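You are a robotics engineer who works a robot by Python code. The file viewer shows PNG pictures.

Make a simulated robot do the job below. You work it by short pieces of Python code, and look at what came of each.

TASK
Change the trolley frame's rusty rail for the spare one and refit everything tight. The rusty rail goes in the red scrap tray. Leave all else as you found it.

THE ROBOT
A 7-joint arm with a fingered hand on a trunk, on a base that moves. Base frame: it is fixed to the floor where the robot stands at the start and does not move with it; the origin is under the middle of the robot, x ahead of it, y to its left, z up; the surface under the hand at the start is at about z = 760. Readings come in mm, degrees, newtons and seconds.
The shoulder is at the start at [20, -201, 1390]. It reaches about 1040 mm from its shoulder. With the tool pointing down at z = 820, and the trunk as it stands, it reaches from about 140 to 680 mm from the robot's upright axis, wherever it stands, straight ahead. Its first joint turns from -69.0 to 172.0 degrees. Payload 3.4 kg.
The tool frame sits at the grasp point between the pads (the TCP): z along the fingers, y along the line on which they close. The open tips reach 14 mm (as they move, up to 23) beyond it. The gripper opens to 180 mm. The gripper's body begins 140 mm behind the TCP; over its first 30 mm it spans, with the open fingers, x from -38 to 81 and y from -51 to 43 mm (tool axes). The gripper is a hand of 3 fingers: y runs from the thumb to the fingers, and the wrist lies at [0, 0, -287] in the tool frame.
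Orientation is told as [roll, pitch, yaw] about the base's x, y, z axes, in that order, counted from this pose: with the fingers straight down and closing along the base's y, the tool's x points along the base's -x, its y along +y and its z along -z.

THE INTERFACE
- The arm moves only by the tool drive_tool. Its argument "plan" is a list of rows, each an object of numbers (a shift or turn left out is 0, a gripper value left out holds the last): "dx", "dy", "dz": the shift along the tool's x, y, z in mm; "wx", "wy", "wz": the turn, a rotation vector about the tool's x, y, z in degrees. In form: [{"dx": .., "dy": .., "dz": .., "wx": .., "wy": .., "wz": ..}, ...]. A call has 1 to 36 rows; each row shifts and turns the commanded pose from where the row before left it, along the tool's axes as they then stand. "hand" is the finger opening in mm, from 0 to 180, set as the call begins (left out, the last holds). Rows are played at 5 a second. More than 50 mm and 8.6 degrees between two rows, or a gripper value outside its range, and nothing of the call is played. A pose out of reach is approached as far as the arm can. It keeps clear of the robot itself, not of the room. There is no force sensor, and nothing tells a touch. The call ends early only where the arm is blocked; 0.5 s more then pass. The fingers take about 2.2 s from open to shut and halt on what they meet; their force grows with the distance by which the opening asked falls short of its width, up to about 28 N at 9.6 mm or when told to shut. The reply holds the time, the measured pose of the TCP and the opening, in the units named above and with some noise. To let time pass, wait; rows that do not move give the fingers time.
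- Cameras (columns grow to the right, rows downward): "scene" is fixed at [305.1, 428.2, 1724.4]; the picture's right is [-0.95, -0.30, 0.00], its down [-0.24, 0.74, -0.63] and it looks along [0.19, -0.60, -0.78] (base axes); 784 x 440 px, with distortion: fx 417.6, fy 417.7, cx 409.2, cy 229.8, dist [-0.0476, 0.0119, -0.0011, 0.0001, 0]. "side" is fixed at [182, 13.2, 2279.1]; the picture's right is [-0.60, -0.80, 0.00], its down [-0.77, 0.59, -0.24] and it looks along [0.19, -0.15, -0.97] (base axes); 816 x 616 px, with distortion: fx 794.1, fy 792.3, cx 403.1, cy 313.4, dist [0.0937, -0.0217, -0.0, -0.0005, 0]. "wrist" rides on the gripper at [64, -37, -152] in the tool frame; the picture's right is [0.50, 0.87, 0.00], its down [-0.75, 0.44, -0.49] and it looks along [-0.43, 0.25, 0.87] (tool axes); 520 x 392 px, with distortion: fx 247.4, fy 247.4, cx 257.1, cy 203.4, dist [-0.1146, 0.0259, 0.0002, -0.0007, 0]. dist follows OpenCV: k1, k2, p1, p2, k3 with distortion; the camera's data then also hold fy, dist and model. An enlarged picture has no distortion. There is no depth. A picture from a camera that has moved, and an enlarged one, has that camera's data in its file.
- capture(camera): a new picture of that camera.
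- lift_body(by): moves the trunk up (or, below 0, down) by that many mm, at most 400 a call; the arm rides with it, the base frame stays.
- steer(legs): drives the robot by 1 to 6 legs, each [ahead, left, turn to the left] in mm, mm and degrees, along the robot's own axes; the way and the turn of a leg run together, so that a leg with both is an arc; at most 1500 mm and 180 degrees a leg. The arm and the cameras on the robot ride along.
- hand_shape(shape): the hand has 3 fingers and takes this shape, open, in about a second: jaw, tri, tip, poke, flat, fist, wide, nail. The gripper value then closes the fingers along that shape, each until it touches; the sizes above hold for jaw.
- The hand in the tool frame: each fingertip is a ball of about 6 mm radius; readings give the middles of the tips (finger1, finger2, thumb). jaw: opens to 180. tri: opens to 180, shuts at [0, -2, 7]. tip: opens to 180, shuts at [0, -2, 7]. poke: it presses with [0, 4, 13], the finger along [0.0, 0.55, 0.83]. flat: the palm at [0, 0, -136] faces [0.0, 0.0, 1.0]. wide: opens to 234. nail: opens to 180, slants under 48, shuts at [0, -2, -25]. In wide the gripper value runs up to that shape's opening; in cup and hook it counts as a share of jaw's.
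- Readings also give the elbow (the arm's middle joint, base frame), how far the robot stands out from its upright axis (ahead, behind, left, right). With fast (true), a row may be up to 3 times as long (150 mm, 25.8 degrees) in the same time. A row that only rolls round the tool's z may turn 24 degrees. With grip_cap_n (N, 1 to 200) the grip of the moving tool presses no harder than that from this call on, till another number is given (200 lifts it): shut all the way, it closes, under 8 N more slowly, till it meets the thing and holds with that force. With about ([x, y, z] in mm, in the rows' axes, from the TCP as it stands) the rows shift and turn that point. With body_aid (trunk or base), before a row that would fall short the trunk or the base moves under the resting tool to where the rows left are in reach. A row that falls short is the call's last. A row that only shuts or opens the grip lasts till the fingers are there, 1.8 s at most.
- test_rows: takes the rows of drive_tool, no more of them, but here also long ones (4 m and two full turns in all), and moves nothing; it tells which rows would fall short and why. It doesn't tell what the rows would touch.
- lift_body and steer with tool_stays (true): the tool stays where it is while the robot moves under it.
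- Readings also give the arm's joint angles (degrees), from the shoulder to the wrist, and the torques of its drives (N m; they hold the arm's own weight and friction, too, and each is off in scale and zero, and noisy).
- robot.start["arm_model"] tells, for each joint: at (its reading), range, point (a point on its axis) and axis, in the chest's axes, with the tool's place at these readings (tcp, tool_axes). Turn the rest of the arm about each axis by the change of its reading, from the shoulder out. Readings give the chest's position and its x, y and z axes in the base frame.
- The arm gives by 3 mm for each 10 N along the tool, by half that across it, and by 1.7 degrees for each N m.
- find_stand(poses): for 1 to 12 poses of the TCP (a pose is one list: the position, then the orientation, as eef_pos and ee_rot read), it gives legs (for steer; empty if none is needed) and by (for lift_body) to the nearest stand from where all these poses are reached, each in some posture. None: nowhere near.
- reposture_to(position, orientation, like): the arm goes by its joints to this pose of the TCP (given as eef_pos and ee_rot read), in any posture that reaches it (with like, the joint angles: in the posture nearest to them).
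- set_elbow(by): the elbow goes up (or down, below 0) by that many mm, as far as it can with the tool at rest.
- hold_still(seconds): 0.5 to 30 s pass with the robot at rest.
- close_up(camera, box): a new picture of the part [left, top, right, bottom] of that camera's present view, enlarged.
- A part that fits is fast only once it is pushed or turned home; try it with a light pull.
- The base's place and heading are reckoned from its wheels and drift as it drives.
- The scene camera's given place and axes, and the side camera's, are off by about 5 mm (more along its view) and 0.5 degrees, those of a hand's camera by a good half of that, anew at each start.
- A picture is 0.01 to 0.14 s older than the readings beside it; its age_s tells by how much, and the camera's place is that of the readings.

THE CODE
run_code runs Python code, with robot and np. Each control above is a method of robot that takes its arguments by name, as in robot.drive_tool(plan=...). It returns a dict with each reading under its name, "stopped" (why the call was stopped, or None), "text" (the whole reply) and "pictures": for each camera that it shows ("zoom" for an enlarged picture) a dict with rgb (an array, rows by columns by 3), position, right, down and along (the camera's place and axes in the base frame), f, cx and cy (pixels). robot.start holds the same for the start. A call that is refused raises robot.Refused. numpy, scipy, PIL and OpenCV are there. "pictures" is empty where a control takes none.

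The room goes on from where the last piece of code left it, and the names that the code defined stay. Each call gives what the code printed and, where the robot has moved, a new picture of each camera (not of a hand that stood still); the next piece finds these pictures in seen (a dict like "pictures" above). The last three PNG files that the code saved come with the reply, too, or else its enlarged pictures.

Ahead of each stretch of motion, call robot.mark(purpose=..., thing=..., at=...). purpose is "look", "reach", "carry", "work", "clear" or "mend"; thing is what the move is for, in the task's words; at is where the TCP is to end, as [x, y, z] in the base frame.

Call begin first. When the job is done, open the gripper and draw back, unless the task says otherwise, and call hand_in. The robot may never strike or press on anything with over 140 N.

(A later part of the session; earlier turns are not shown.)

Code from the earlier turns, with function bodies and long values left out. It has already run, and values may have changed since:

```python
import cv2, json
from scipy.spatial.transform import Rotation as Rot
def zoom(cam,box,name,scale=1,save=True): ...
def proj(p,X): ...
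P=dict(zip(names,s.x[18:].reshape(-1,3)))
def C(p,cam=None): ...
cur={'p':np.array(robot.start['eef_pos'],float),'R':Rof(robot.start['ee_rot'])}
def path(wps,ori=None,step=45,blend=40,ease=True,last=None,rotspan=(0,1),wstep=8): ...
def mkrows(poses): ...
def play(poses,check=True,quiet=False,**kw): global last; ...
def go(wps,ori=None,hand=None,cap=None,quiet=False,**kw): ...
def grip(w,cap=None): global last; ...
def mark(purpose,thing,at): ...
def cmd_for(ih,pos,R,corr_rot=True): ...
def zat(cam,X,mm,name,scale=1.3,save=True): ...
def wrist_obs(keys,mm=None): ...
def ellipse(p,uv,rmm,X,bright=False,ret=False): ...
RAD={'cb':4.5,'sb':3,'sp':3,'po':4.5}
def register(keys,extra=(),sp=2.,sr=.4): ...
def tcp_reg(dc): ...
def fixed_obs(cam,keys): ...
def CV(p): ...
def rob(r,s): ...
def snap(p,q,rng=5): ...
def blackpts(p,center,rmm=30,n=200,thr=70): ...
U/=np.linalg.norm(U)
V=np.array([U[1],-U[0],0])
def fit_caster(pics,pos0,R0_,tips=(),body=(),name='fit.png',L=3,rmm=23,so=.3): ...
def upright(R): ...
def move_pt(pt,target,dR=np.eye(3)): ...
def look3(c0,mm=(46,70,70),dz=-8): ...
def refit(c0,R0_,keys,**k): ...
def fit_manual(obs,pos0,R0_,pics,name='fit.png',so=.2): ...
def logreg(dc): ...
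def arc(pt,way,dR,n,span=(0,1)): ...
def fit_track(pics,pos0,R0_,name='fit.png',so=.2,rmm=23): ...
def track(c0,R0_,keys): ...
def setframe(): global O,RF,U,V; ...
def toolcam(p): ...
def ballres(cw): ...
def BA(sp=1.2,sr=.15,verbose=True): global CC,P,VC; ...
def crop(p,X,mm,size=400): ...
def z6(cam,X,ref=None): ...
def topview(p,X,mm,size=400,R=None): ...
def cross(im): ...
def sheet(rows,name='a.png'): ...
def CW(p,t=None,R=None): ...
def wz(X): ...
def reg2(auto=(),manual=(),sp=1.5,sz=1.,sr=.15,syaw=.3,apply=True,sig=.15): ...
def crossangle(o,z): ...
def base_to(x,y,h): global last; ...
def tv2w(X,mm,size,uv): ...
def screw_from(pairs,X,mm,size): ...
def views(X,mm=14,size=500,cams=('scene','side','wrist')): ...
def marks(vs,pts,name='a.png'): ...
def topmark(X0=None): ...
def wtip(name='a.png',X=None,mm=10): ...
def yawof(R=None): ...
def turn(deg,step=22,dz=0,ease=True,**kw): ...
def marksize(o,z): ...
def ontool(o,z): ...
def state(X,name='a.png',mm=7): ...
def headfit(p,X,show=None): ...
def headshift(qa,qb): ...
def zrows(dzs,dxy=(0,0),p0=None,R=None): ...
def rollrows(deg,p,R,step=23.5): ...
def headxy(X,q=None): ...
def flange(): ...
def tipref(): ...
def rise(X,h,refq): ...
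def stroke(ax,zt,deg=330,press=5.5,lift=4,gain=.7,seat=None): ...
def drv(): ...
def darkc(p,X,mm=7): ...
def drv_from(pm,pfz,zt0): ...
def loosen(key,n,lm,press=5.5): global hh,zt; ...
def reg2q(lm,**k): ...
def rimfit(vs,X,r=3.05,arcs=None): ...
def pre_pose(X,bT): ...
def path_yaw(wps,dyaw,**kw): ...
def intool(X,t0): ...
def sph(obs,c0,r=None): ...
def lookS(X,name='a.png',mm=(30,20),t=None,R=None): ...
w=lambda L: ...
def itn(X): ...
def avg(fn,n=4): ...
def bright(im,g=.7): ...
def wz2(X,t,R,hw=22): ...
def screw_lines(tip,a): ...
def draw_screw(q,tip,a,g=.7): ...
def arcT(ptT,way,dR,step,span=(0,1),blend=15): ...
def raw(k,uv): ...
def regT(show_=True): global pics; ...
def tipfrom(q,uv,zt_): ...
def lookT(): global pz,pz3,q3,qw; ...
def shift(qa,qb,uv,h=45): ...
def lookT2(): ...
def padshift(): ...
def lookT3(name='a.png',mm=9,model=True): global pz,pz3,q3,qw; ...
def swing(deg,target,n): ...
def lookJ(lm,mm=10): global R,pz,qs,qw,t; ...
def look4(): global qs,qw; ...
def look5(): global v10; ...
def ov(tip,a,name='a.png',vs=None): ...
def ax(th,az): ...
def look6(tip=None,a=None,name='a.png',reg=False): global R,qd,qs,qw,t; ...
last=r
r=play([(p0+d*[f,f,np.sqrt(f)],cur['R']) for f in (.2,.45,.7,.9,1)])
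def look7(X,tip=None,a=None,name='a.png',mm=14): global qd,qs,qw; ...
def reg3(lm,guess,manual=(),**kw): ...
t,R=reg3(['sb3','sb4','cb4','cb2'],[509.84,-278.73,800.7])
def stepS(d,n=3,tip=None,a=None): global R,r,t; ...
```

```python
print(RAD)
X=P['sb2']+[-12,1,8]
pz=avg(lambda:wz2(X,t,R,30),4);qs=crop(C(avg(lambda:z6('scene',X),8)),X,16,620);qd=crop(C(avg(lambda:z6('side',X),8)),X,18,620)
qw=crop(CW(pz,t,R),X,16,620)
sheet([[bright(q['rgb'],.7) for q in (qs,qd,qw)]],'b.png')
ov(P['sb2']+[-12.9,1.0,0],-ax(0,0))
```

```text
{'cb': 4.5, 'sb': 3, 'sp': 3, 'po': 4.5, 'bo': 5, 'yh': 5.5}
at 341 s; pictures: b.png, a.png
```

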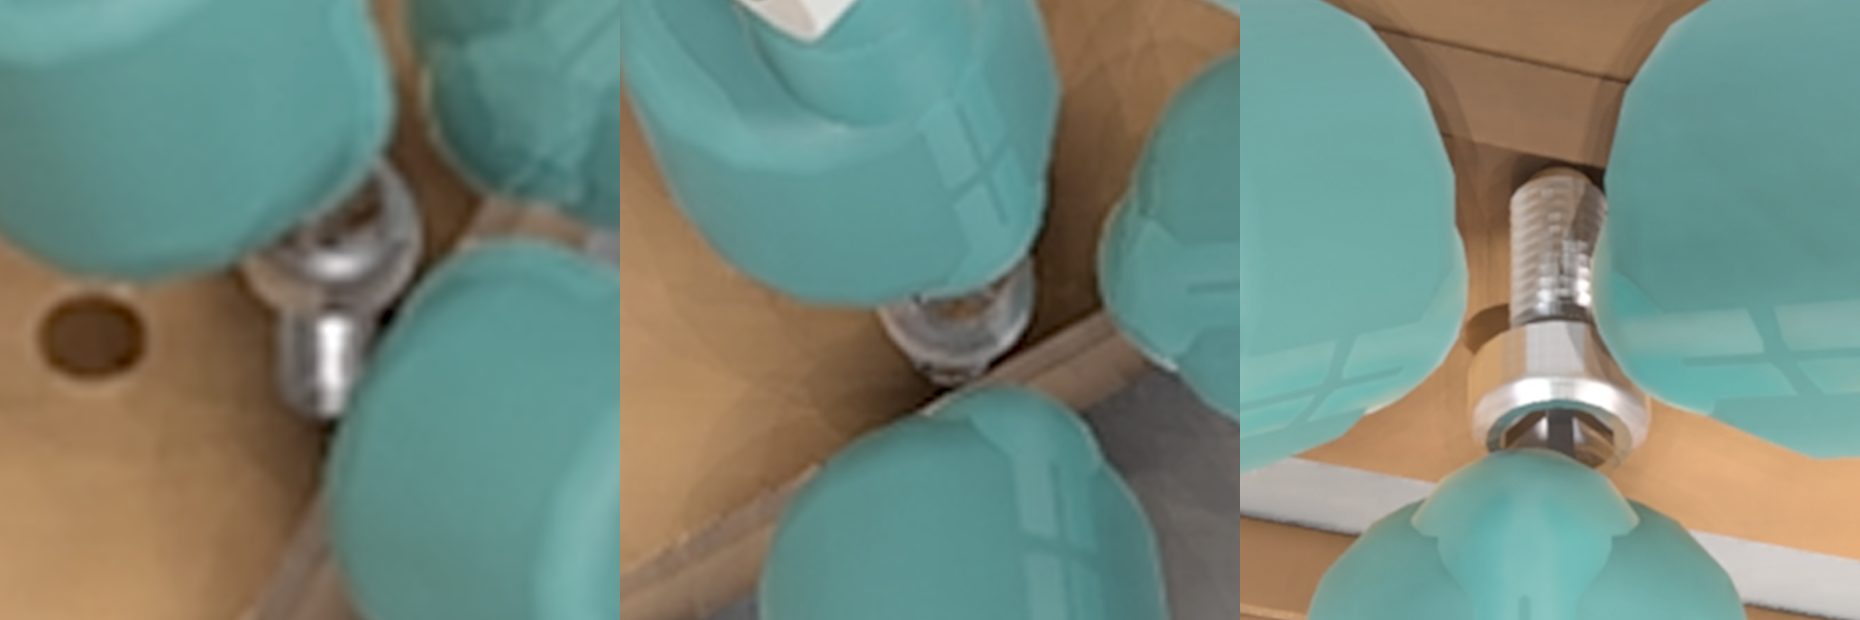

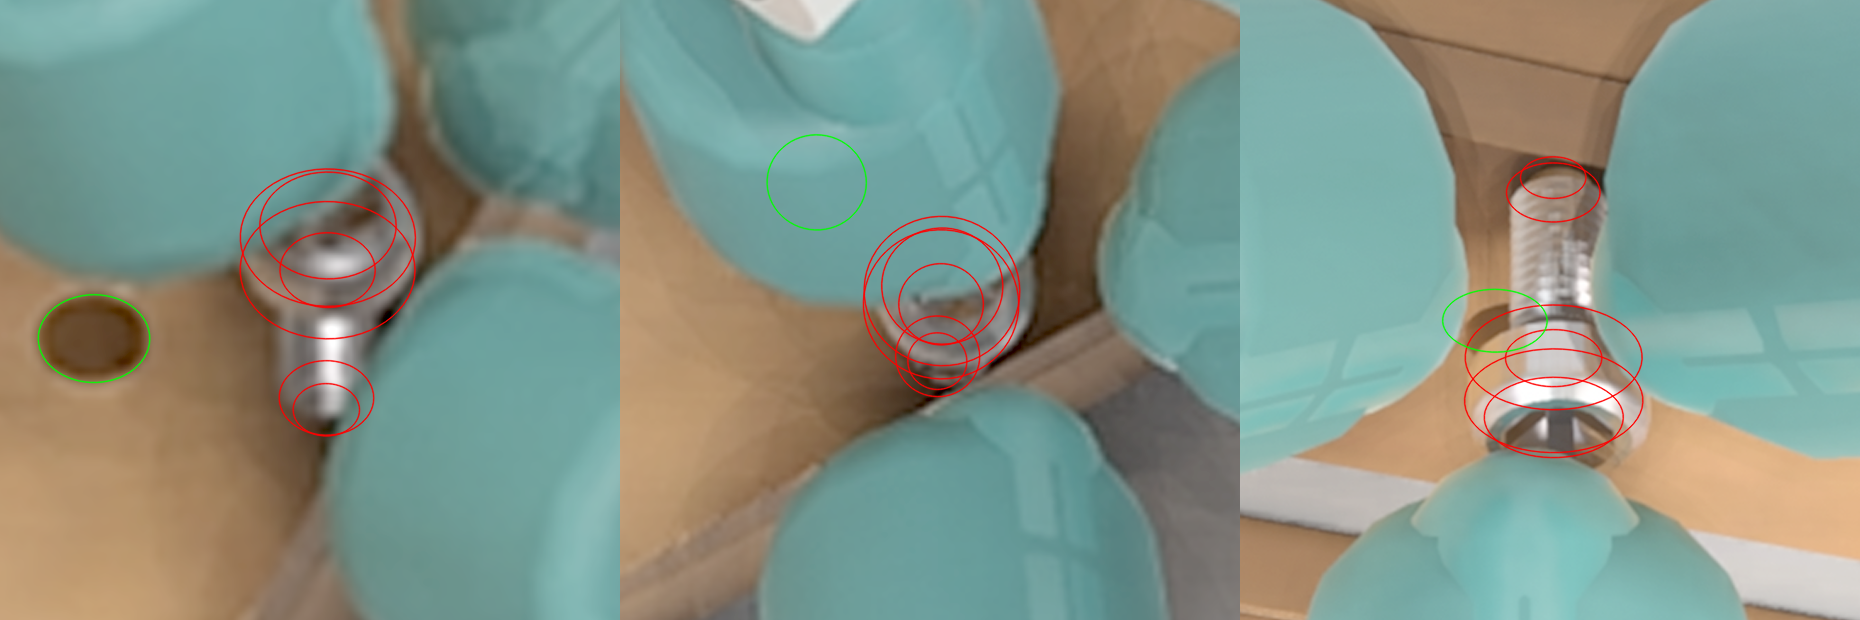

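```python
print({k:np.round(v,1) for k,v in P.items()})
cs=[]
for k in ('scR','scL'):
    X=P[k]-[0,0,4.3];row=[]
    for cam in('scene','side'):
        q=crop(C(avg(lambda:z6(cam,X),4)),X,45,460);im=q['rgb'].copy();c=proj(q,X);cv2.drawMarker(im,tuple(int(round(v)) for v in c),(0,255,0),cv2.MARKER_CROSS,9,1);row.append(im)
    cs+=row
sheet([cs],'a.png')
```

```text
{'blkc': array([890.9, 201.2, 832.8]), 'blkc2': array([821.7, 195.8, 832.8]), 'blkc3': array([875.1, 390.4, 832.8]), 'blkfoot': array([821.7, 195.5, 762.7]), 'bolt1': array([447.2, -13.6, 775.4]), 'bolt2': array([685.4, -44.9, 775.5]), 'bolt3': array([463.2, 105.4, 775.5]), 'cb1': array([ 602. , -215.9,  790. ]), 'cb2': array([ 594.1, -275.4,  790. ]), 'cb3': array([ 586. , -334.9,  790. ]), 'cb4': array([ 578.5, -394.4,  790. ]), 'gtop': array([843.7, 334.6, 988.7]), 'hubL': array([475.7, 150.1, 996.1]), 'hubR': array([447.8, -60.3, 996. ]), 'postR': array([460.2, -65.7, 973. ]), 'sb1': array([ 528.7, -236.4,  782.2]), 'sb2': array([ 523.4, -276.1,  782.1]), 'sb3': array([ 518.2, -315.8,  782.1]), 'sb4': array([ 513. , -355.4,  782.1]), 'scFL': array([683.5,  96.1, 977.2]), 'scFR': array([662.9, -62.6, 977.2]), 'scL': array([485.9, 122.8, 977.1]), 'scR': array([464.3, -35.9, 976.8]), 'sp1': array([ 395.9, -346.3,  775.6]), 'sp2': array([ 433.6, -501.9,  775.7]), 'spfoot': array([ 381.6, -328.9,  762.6]), 'yhole': array([852. , 250.7, 832.7]), 'ytop': array([849.9, 248.7, 958.3]), 'postL': array([489.9, 152.6, 973.1]), 'dtop': array([ 853. ,  249.1, 1099.4]), 'scL_tight': array([485.9, 122.8, 977.1]), 'pkL': array([ 529.6, -236.9,  792.1])}
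at 341 s; pictures: a.png
```

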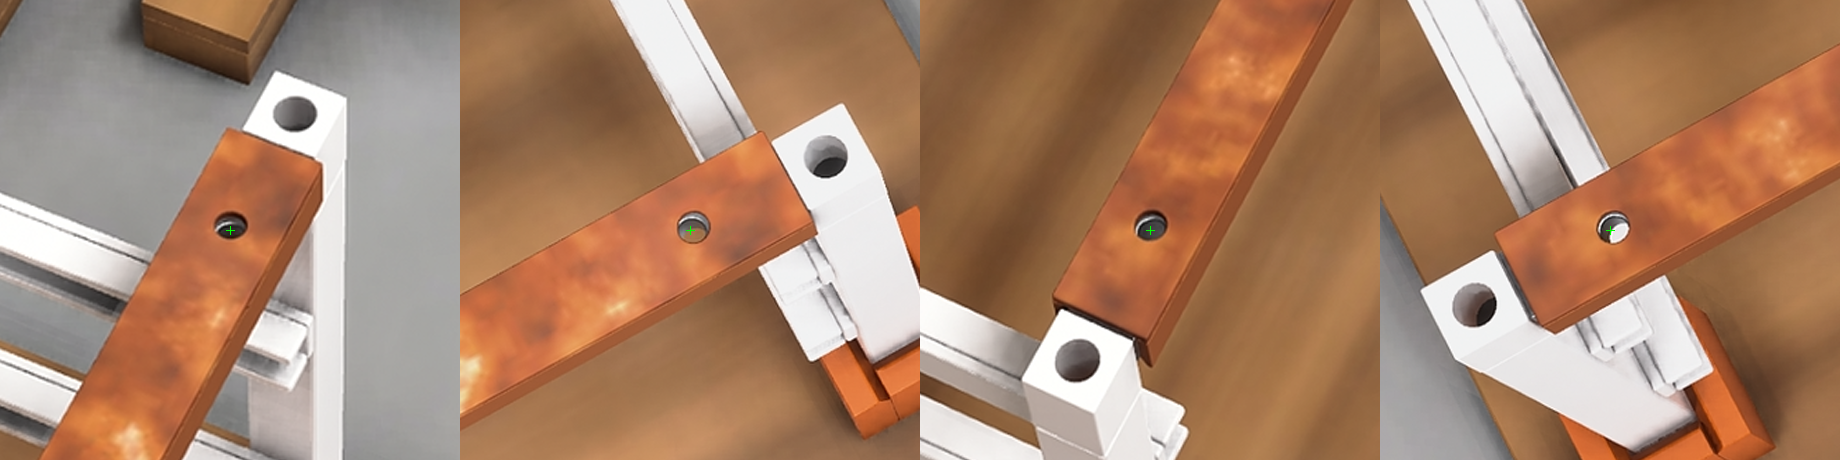

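```python
p0=cur['p'].copy();mark('clear','right screw',p0+[3,0,30])
r=play([(p0+d,cur['R']) for d in np.array([[.4,0,1.2],[1,0,3],[1.8,0,6],[2.6,0,12],[3,0,21],[3,0,30]])])
X=P['sb2']+[-12,1,8];qs=crop(C(avg(lambda:z6('scene',X),8)),X,16,620);qd=crop(C(avg(lambda:z6('side',X),8)),X,18,620)
ov(P['sb2']+[-13,.3,0],-ax(0,0),vs=(qs,qd))
```

```text
Traceback (most recent call last):
  File "code195", line 2, in <module>
    r=play([(p0+d,cur['R']) for d in np.array([[.4,0,1.2],[1,0,3],[1.8,0,6],[2.6,0,12],[3,0,21],[3,0,30]])])
  File "code14", line 48, in play
    rows=mkrows(poses[i:i+36])
  File "code14", line 39, in mkrows
    for p2,R2 in poses: rows.append(row(p,R,p2,R2));p,R=p2,R2
                                    ~~~^^^^^^^^^^^
TypeError: 'list' object is not callable
at 341 s; pictures: none, as the robot has not moved
```

```python
def row(p,R,p2,R2):
    d=R.T@(p2-p);w=np.degrees(Rot.from_matrix(R.T@R2).as_rotvec())
    return dict(zip(['dx','dy','dz','wx','wy','wz'],[round(float(a),3) for a in np.r_[d,w]]))
p0=cur['p'].copy();mark('clear','right screw',p0+[3,0,30])
r=play([(p0+d,cur['R']) for d in np.array([[.4,0,1.2],[1,0,3],[1.8,0,6],[2.6,0,12],[3,0,21],[3,0,30]])])
X=P['sb2']+[-12,1,8];qs=crop(C(avg(lambda:z6('scene',X),8)),X,16,620);qd=crop(C(avg(lambda:z6('side',X),8)),X,18,620)
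ov(P['sb2']+[-13,.3,0],-ax(0,0),vs=(qs,qd))
```

```text
t 342.5 pos [ 506.6 -274.   833. ] d [-0.02  5.03 -1.69] rot [15.7, -25.3, -22.9] w 9.6 stop None
   q [56.3, 66.5, -112.6, 117.8, 7.6, -44.3, 24.7] tq [7.94, 10.94, 7.14, 4.25, -0.91, -0.12, -0.05] chest [30.4, -12.2, 1391.4]
at 342 s; pictures: scene, wrist, side, a.png
```

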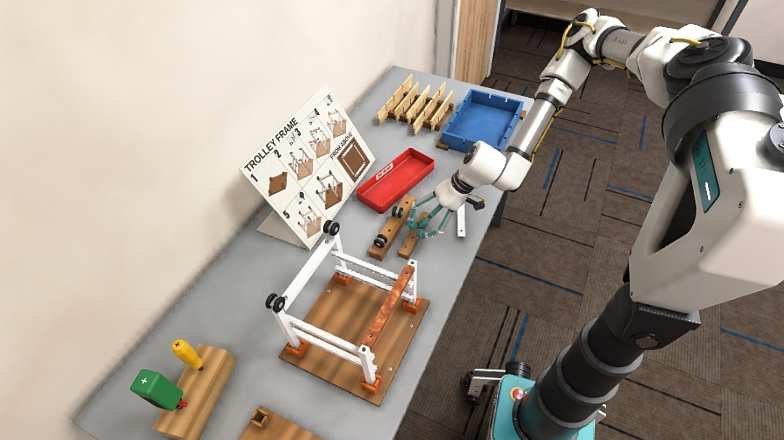

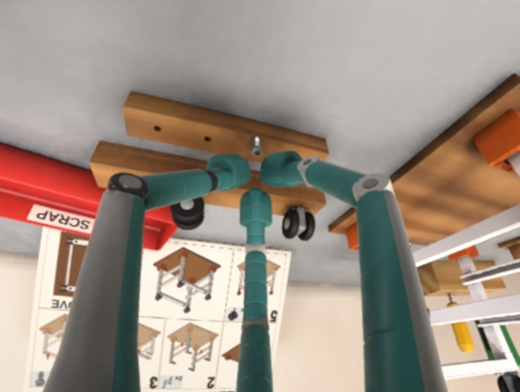

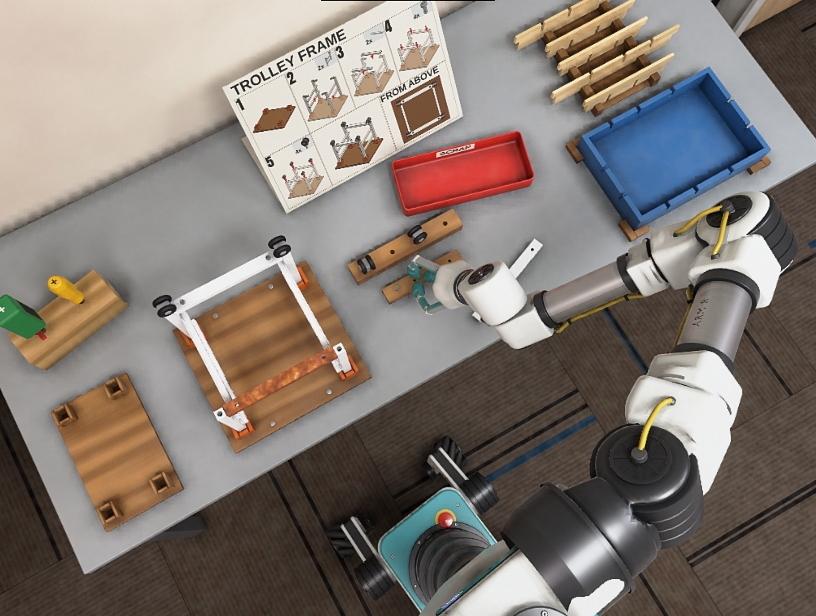

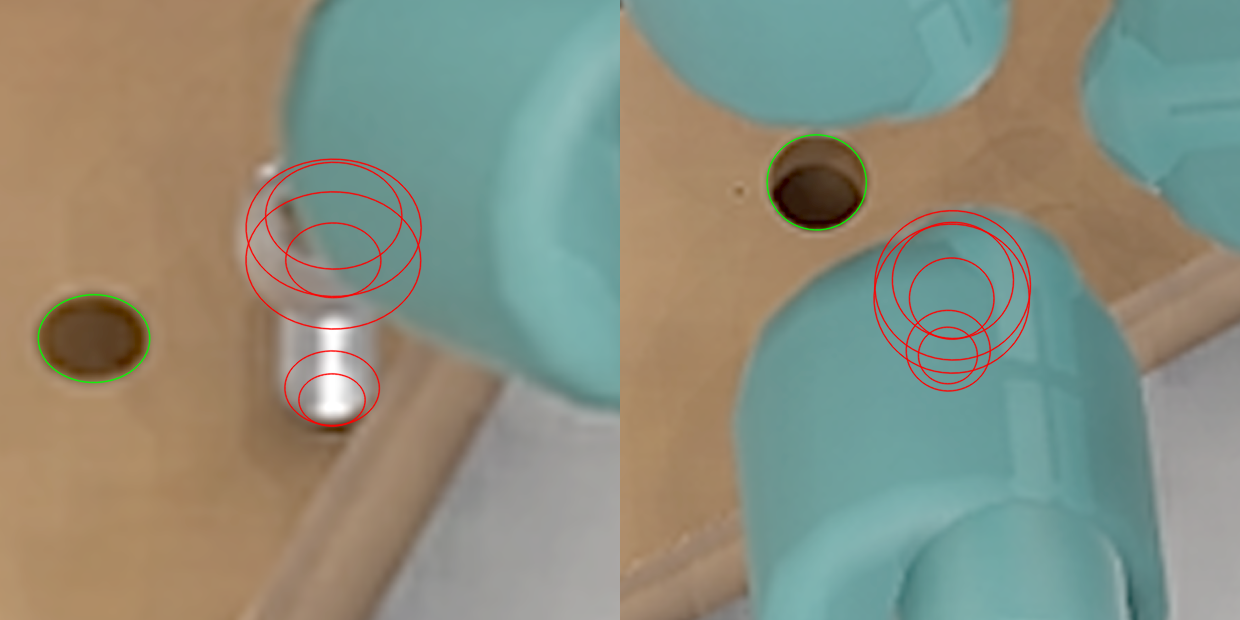

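```python
XS=P['sb2']+[-12.8,.3,0]
def snap(): return avg(lambda:zoom('wrist',[235,122,279,155],'tmp',1,False),4)['rgb'].astype(np.float32)
a0=snap();r=robot.hold_still(seconds=5);last=r;a1=snap()
sheet([[a0.astype(np.uint8),a1.astype(np.uint8),np.clip(128+3*(a1-a0),0,255).astype(np.uint8)]],'a.png')
```

```text
at 347 s; pictures: scene, wrist, side, a.png
```

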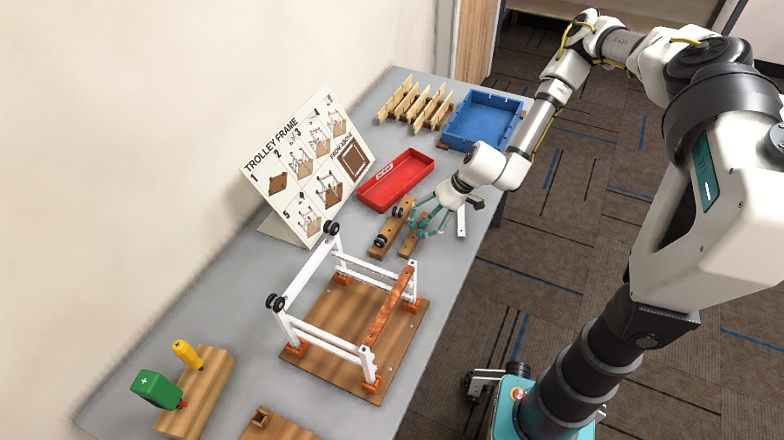

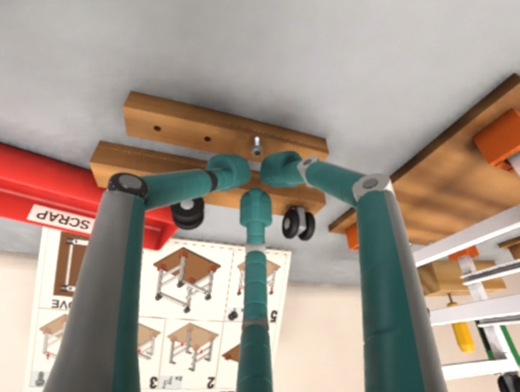

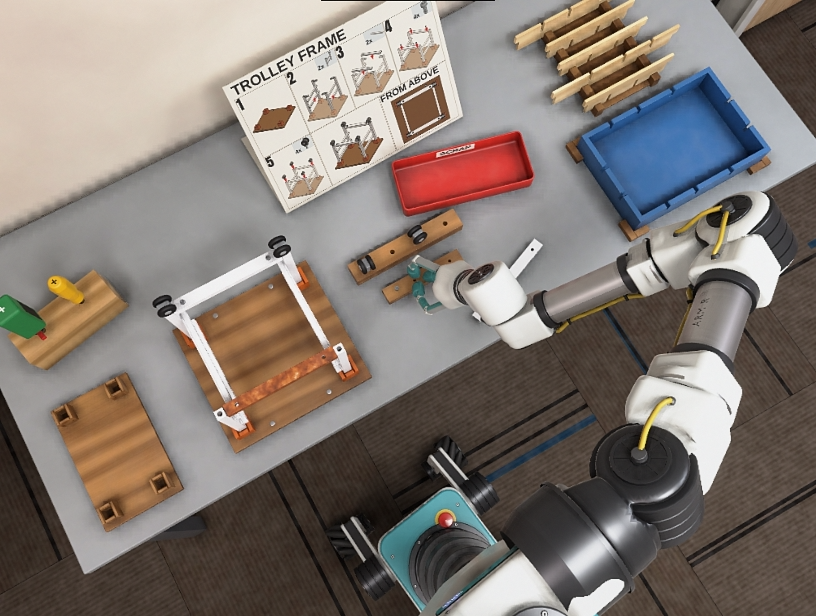

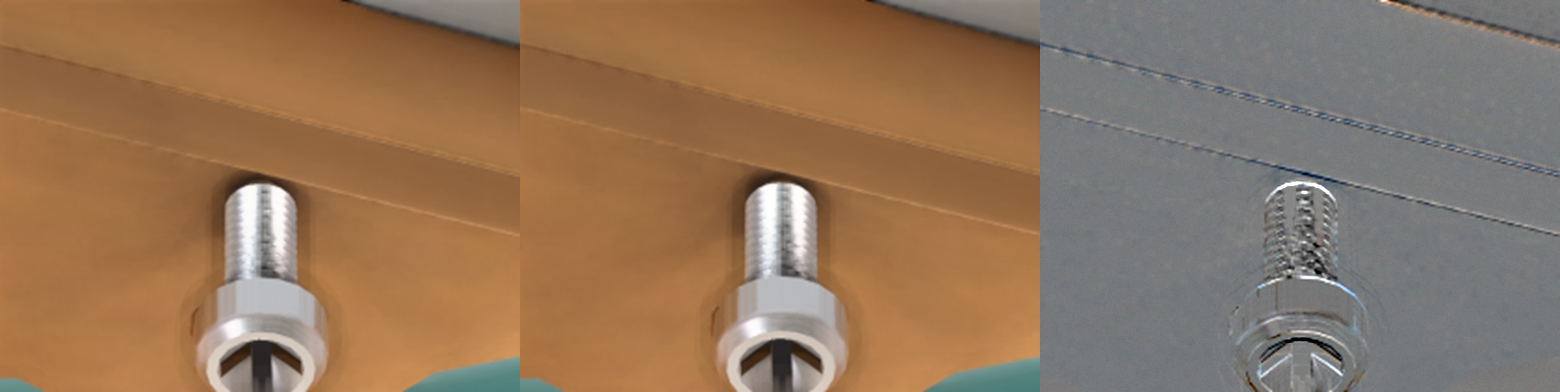

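```python
yawF=np.degrees(np.arctan2(U[1],U[0]))-180;print(yawF)
Mr=(P['scR']+P['scL'])/2;Mr[2]=972.7
U3=np.r_[U[:2],0];V3=np.r_[V[:2],0]
G=Mr-1*U3+5.4*V3;pre=G+[0,0,32]
ps=path([[505,-265,990],[490,-110,1035],pre+[0,0,22],pre],yawF,blend=[90,80,25],rotspan=(.03,.85))
print(len(ps));print(robot.test_rows(plan=mkrows(ps))['text'])
mark('reach','rusty rail',G);r=play(ps,hand=55,grip_cap_n=20)
```

```text
-97.4661414853241
15
every row is in reach
fingertips at the last pose, as now bent (base frame): [[487.0, 55.0, 996.0], [486.0, 37.0, 996.0], [470.0, 48.0, 996.0]]
t 351.2 pos [ 481.4   47.5 1002. ] d [ 1.08  5.75 -2.7 ] rot [-0.4, -0.3, -97.2] w 55.0 stop None
   q [75.7, 20.7, -91.0, 114.6, 75.5, -90.5, 101.4] tq [15.48, 0.0, 10.37, 2.07, -0.97, -0.1, 0.03] chest [32.7, -8.9, 1390.6]
at 351 s; pictures: scene, wrist, side
```

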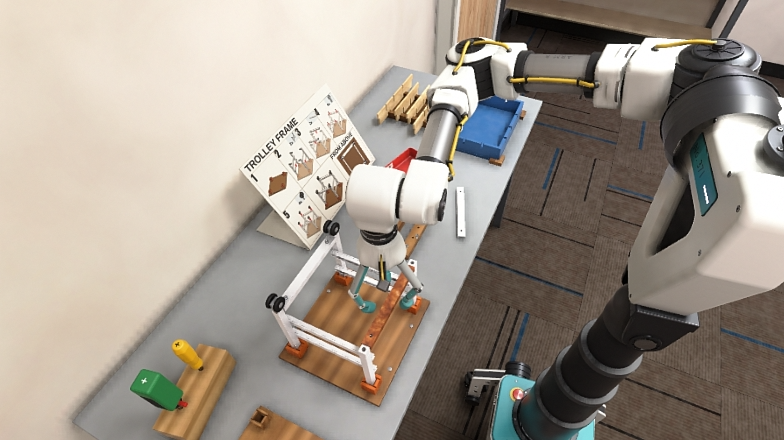

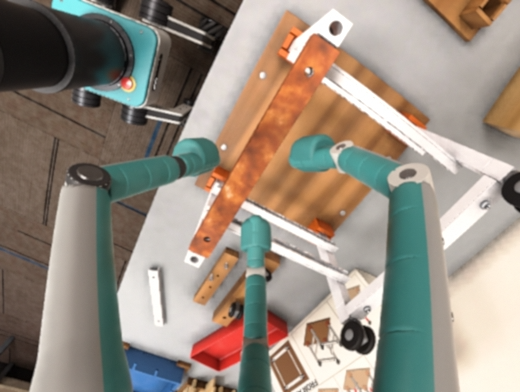

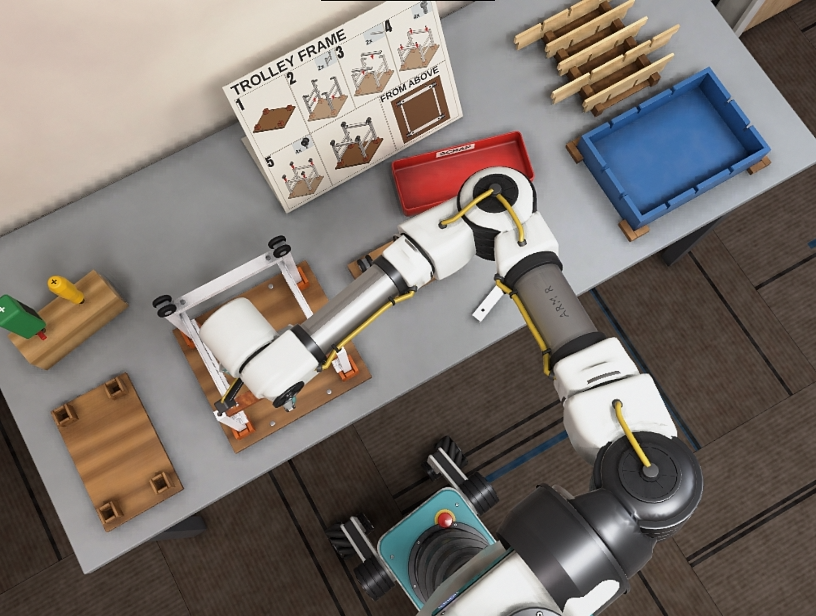

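```python
t,R=reg2(['postL','postR','bolt1','bolt3','bolt2','sp1','sp2'],sp=2.5,sz=2.5,sr=.3,syaw=.4,apply=False)
print(t-cur['p'])
X=XS+[0,0,8];qw=crop(CW(wz(X),t,R),X,25,500);qs=crop(C(avg(lambda:z6('scene',X),3)),X,25,500);ov(XS,-ax(0,0),vs=(qs,qw))
```

```text
reg [-0.24  1.02 -3.82 -0.27  0.38 -0.03] res [ 0.04 -0.11 -0.01  0.04 -0.04  0.13 -0.06  0.21  0.07 -0.17  0.18 -0.02 -0.18 -0.05] -> [ 480.09   42.76 1000.88] [ -0.35  -0.32 -97.49]
[-0.24  1.02 -3.82]
at 351 s; pictures: a.png
```

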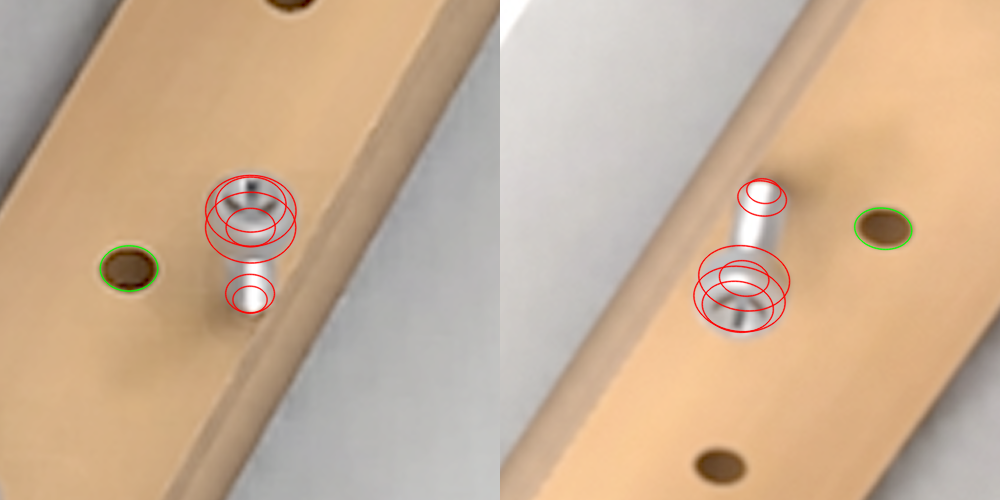

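```python
cur['p']=t.copy()
Gz=G.copy();Gz[2]=972.3
r=go([Gz],step=12)
t,R=reg2(['postL','postR','bolt1','bolt3','bolt2'],sp=2.5,sz=2.5,sr=.3,syaw=.4,apply=False)
```

```text
t 352.5 pos [481.9  44.1 973.8] d [1.58 2.35 1.5 ] rot [-0.5, -0.4, -97.1] w 55.0 stop None
   q [73.4, 20.8, -92.7, 113.3, 72.6, -88.7, 100.5] tq [14.73, -0.09, 9.58, 2.48, -1.14, 0.09, 0.02] chest [32.6, -9.0, 1390.6]
reg [ 0.27 -1.63  0.95 -0.32  0.42  0.01] res [ 0.06 -0.01 -0.09 -0.02 -0.09  0.03  0.05  0.13  0.04 -0.13] -> [480.6   40.11 973.25] [ -0.38  -0.37 -97.46]
at 353 s; pictures: scene, wrist, side, 1635_zoom.png, 1636_zoom.png, 1637_zoom.png
```

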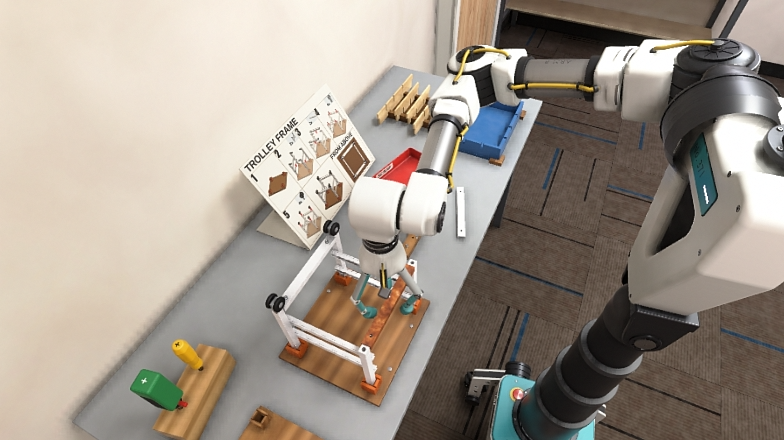

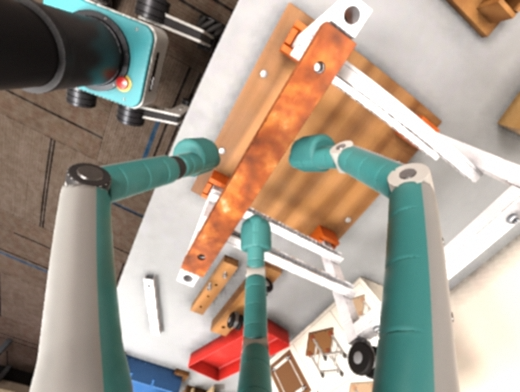

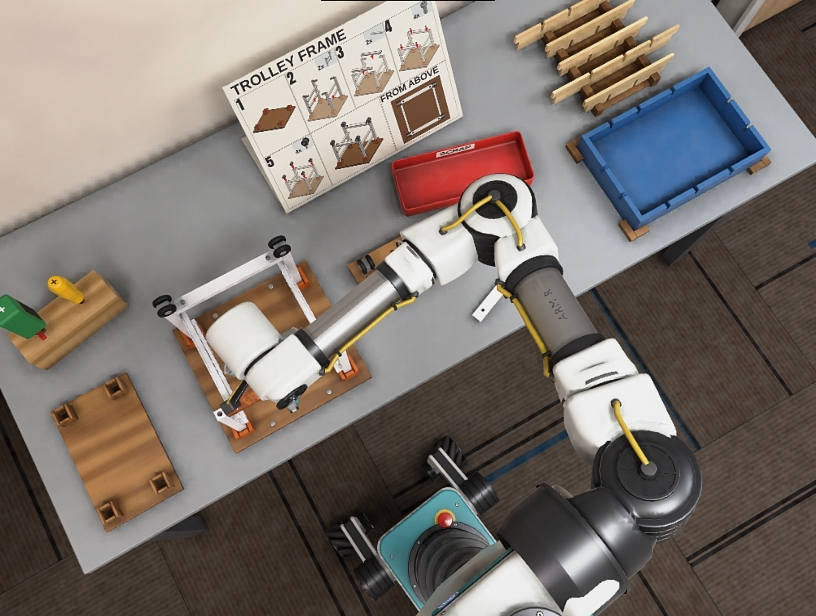

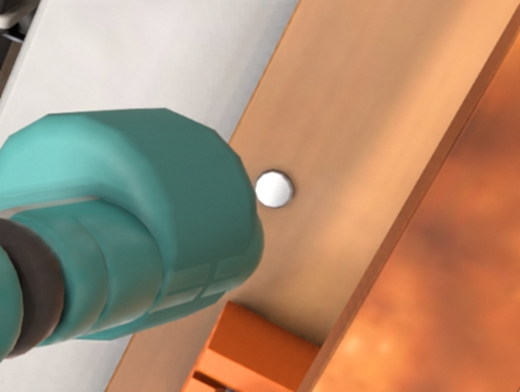

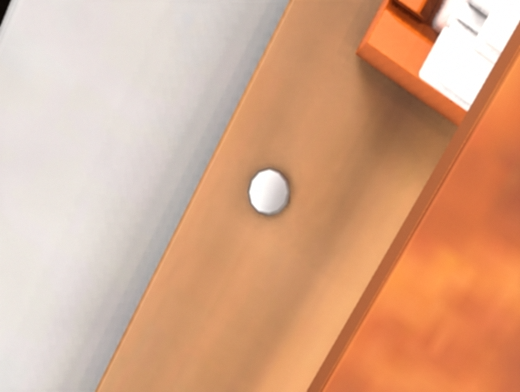

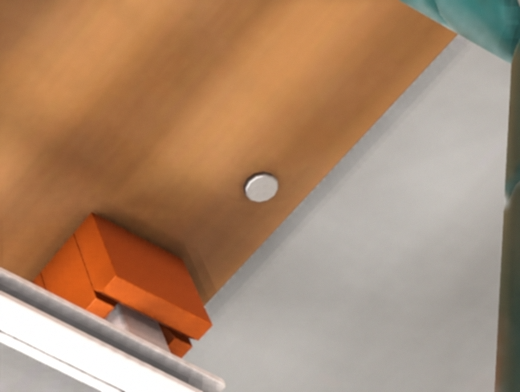

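```python
r=grip(25,20)
t,R=reg2(['postL','postR','bolt3','bolt2'],sp=2.5,sz=2.5,sr=.3,syaw=.4,apply=False)
vs=[crop(CW(wz(X),t,R),X,22,450) for X in (P['scR']-[0,0,4.3],P['scL']-[0,0,4.3])]+[crop(C(z6('scene',Mr)),Mr,45,450)]
sheet([[q['rgb'] for q in vs]],'a.png')
```

```text
t 354.0 pos [481.8  43.9 973.5] d [1.48 2.15 1.2 ] rot [-0.4, -0.3, -97.2] w 24.2 stop None
   q [73.4, 20.9, -92.7, 113.3, 72.5, -88.7, 100.6] tq [15.38, -0.42, 10.3, 2.49, -0.87, -0.03, -0.06] chest [32.7, -9.1, 1390.6]
   tips [[7.3, 9.3, 3.7], [-6.3, 9.1, 4.9], [0.0, -19.8, 6.4]]
reg [ 0.21 -1.95  0.57 -0.27  0.37 -0.03] res [ 0.05 -0.02 -0.09  0.01  0.02  0.14  0.   -0.12] -> [480.53  39.79 972.87] [ -0.33  -0.32 -97.49]
at 354 s; pictures: scene, wrist, side, a.png
```

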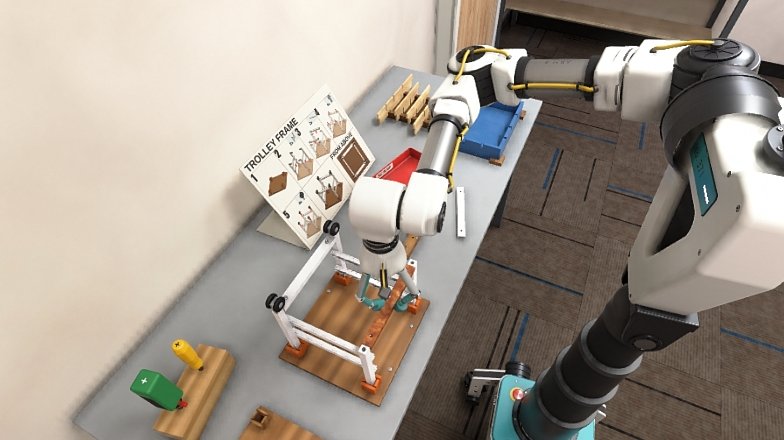

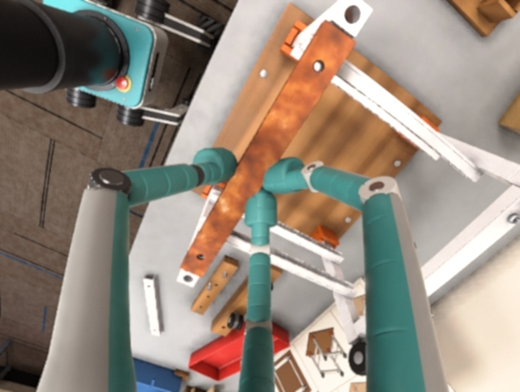

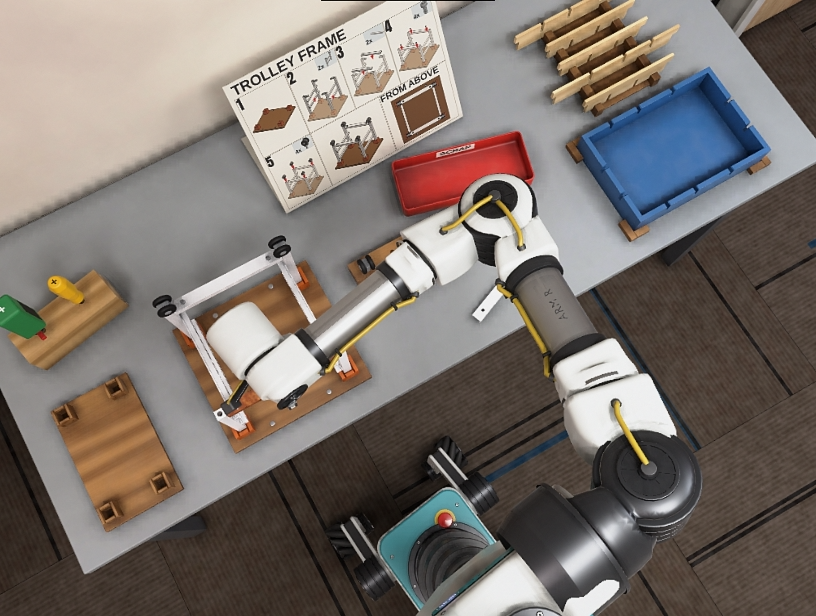

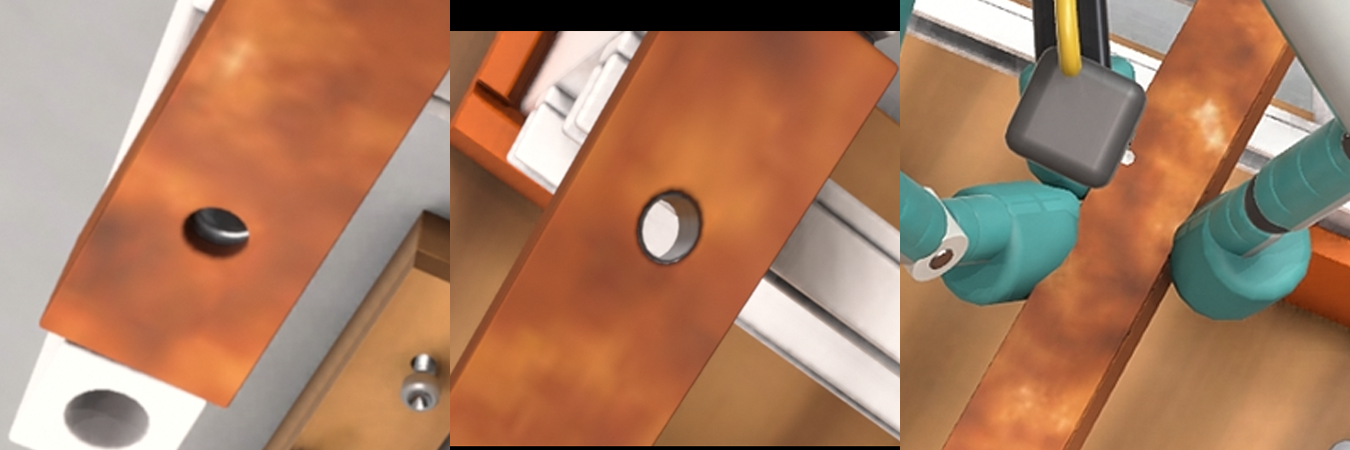

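```python
p0=cur['p'].copy();yawT=-112.3;aT_=np.array([np.cos(np.radians(67.7)),np.sin(np.radians(67.7)),0]);nT=np.array([aT_[1],-aT_[0],0])
TT=np.array([645,-490,781.])+8*nT+10*aT_
lift=[(p0+[0,0,z],cur['R']) for z in (2,6,12,20,32)]
cur['p']=lift[-1][0];ps=path([p0+[0,-5,62],[560,-260,1035],TT+[0,0,150],TT+[0,0,62]],yawT,blend=[25,110,70],rotspan=(.15,.85));cur['p']=p0
ps=lift+ps
print(robot.test_rows(plan=mkrows(ps+[(TT+[0,0,30],ps[-1][1]),(TT,ps[-1][1])]))['text'])
mark('carry','rusty rail',TT);r=play(ps);print(r['fingertips'])
```

```text
every row is in reach
fingertips at the last pose, as now bent (base frame): [[668.0, -478.0, 780.0], [663.0, -490.0, 780.0], [639.0, -473.0, 777.0]]
t 359.7 pos [ 657.6 -482.7  845.9] d [1.4  1.08 2.9 ] rot [-0.3, -0.5, -112.0] w 26.3 stop None
   q [65.0, 46.4, -86.7, 59.7, 81.7, -68.9, 36.8] tq [16.46, 8.9, 7.89, -0.09, -1.12, -0.17, 0.02] chest [32.0, -12.7, 1392.3]
[[14.7, 8.7, 7.2], [-13.6, 8.5, 5.9], [-0.5, -20.4, 6.1]]
at 360 s; pictures: scene, wrist, side
```

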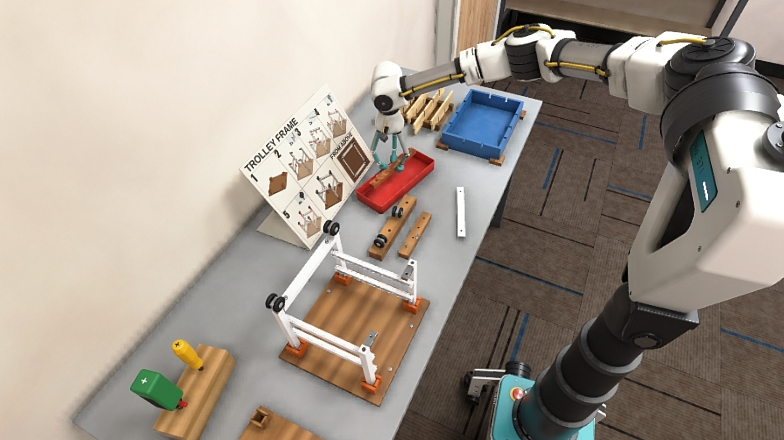

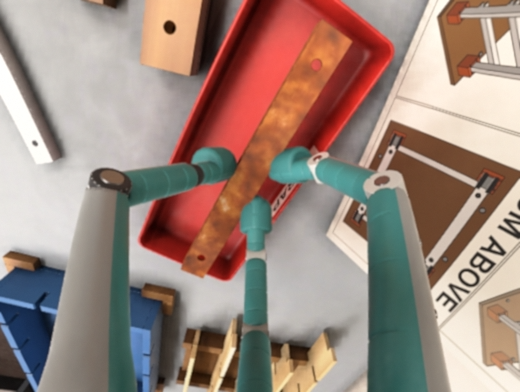

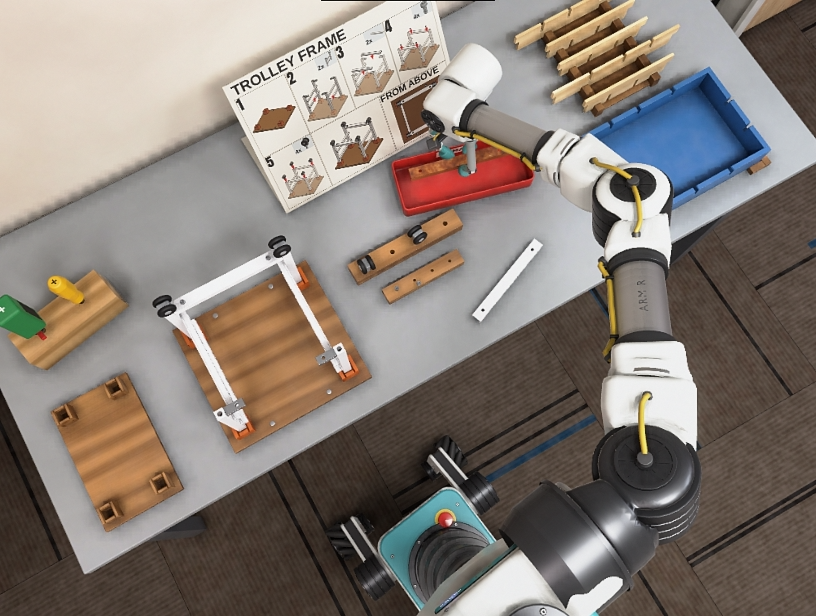

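```python
t,R=reg2(['cb4','sp2'],sp=2.5,sz=2.5,sr=.3,syaw=.4,apply=False)
X=np.array([645,-490,780.]);q1=crop(C(zoom('side',[370,100,570,250],'tmp',1,False)),X,170,800);q2=crop(C(zoom('scene',[330,135,470,215],'tmp',1,False)),X,170,800)
tc=np.array([[747,-386,798],[639,-641,798],[544,-597,798],[646,-350,798.]])
rl=np.array([t+R@[a,b,0] for a,b in((101,-15.6),(101,4.8),(-101,4.8),(-101,-15.6))]);fl=rl.copy();fl[:,2]=766
ims=[]
for q in(q1,q2):
    im=q['rgb'].copy()
    for L,c in((tc,(0,255,0)),(rl,(0,0,255)),(fl,(255,255,0))): cv2.polylines(im,[(proj(q,L)*16).astype(np.int32)],True,c,1,cv2.LINE_AA,4)
    ims.append(im)
sheet([ims],'a.png')
cs=[]
for k in ('scR','scL'):
    X=P[k]-[0,0,7]
    for cam in('scene','side'):
        q=crop(C(avg(lambda:z6(cam,X),4)),X,35,480);cs.append(q['rgb'])
sheet([cs],'b.png')
```

```text
reg [-2.93 -3.13  0.31 -0.03  0.04  0.22] res [-0.01  0.01  1.96  1.89] -> [ 653.27 -486.91  843.31] [  -0.02   -0.04 -112.08]
at 360 s; pictures: a.png, b.png
```

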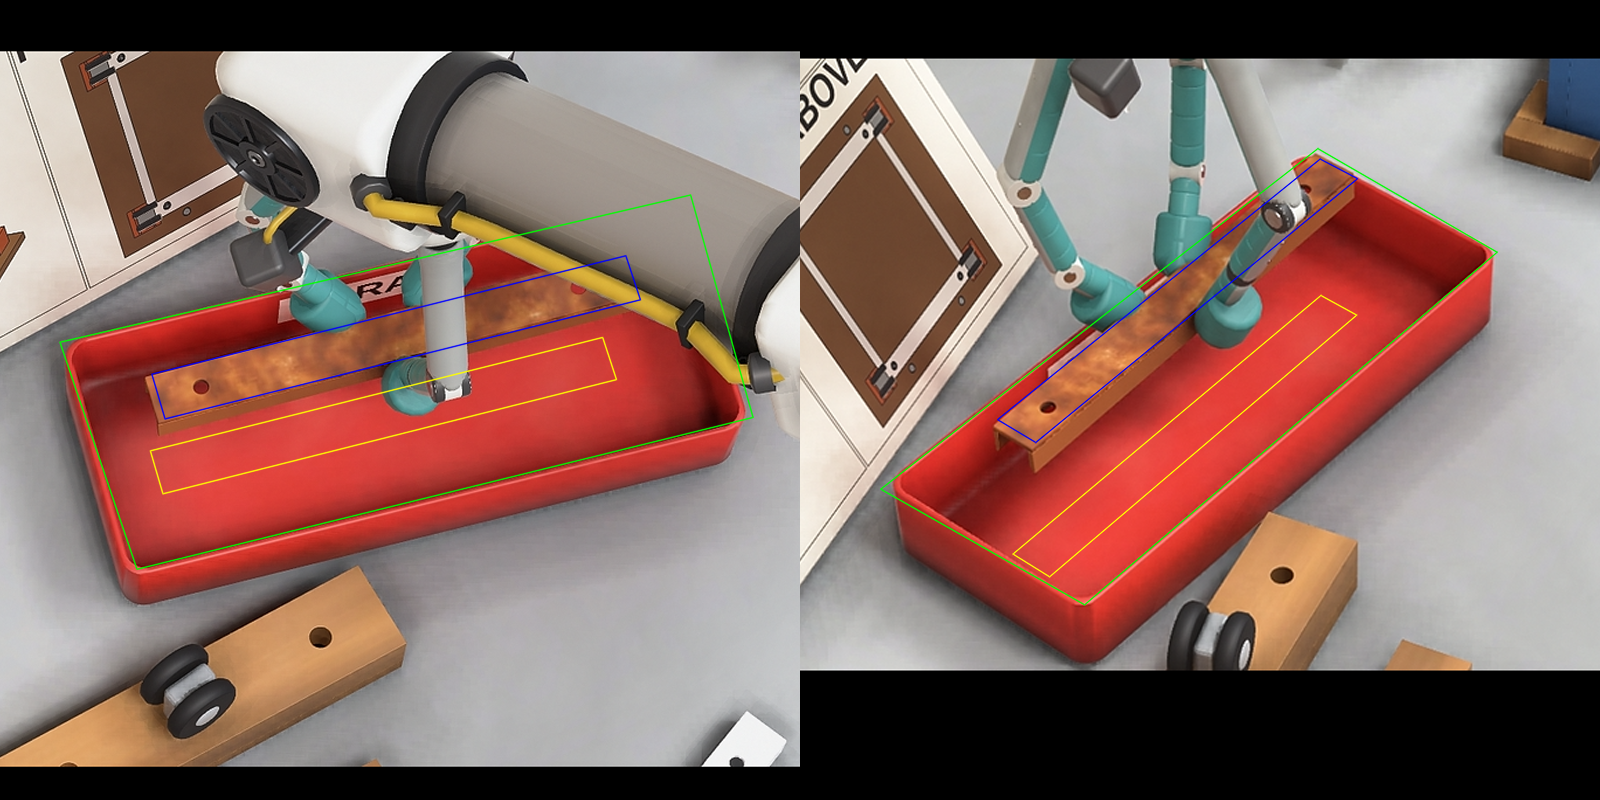

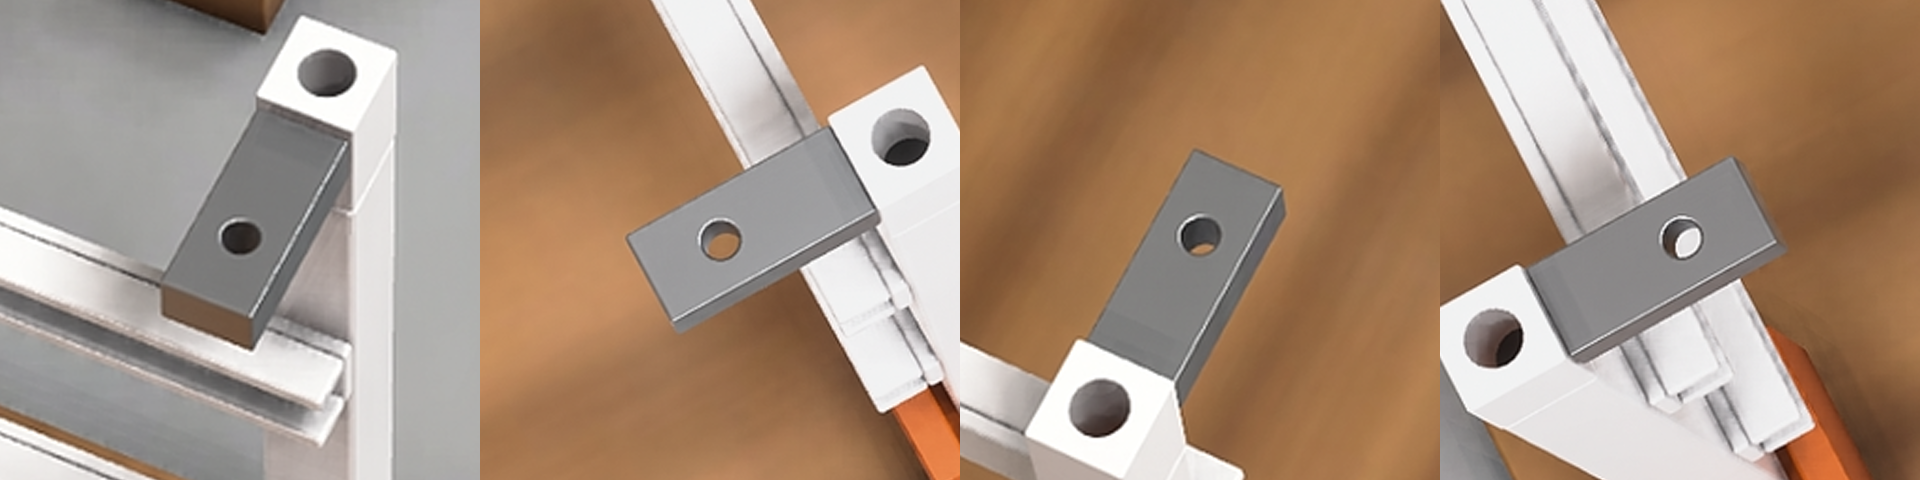

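```python
p1=cur['p']+[0,0,-64.7]+4*nT
r=go([p1],step=18);print(r['fingertips'])
mark('clear','rusty rail',p1+[0,0,60]);r=grip(41)
X=np.array([645,-490,780.]);q2=crop(C(zoom('scene',[330,135,470,215],'tmp',1,False)),X,150,800);sheet([[q2['rgb']]],'a.png')
```

```text
t 362.4 pos [ 660.9 -482.8  781.6] d [1.  2.5 3.3] rot [-0.3, -0.5, -112.0] w 25.3 stop None
   q [61.2, 37.5, -87.4, 42.9, 84.5, -63.5, 28.6] tq [17.07, 9.24, 5.69, -0.78, -0.94, -0.07, -0.01] chest [31.7, -12.7, 1391.4]
[[14.7, 8.7, 7.2], [-15.0, 8.2, 7.0], [-0.3, -20.9, 8.1]]
t 363.7 pos [ 660.9 -482.8  781.7] d [1.  2.5 3.4] rot [-0.3, -0.5, -112.0] w 41.9 stop None
   q [61.2, 37.4, -87.4, 42.9, 84.5, -63.5, 28.6] tq [16.59, 8.58, 5.61, -1.0, -0.89, -0.06, -0.03] chest [31.7, -12.6, 1391.4]
   tips [[23.6, 13.1, 6.9], [-23.7, 13.4, 7.5], [0.3, -26.9, 6.3]]
at 364 s; pictures: scene, wrist, side, a.png
```

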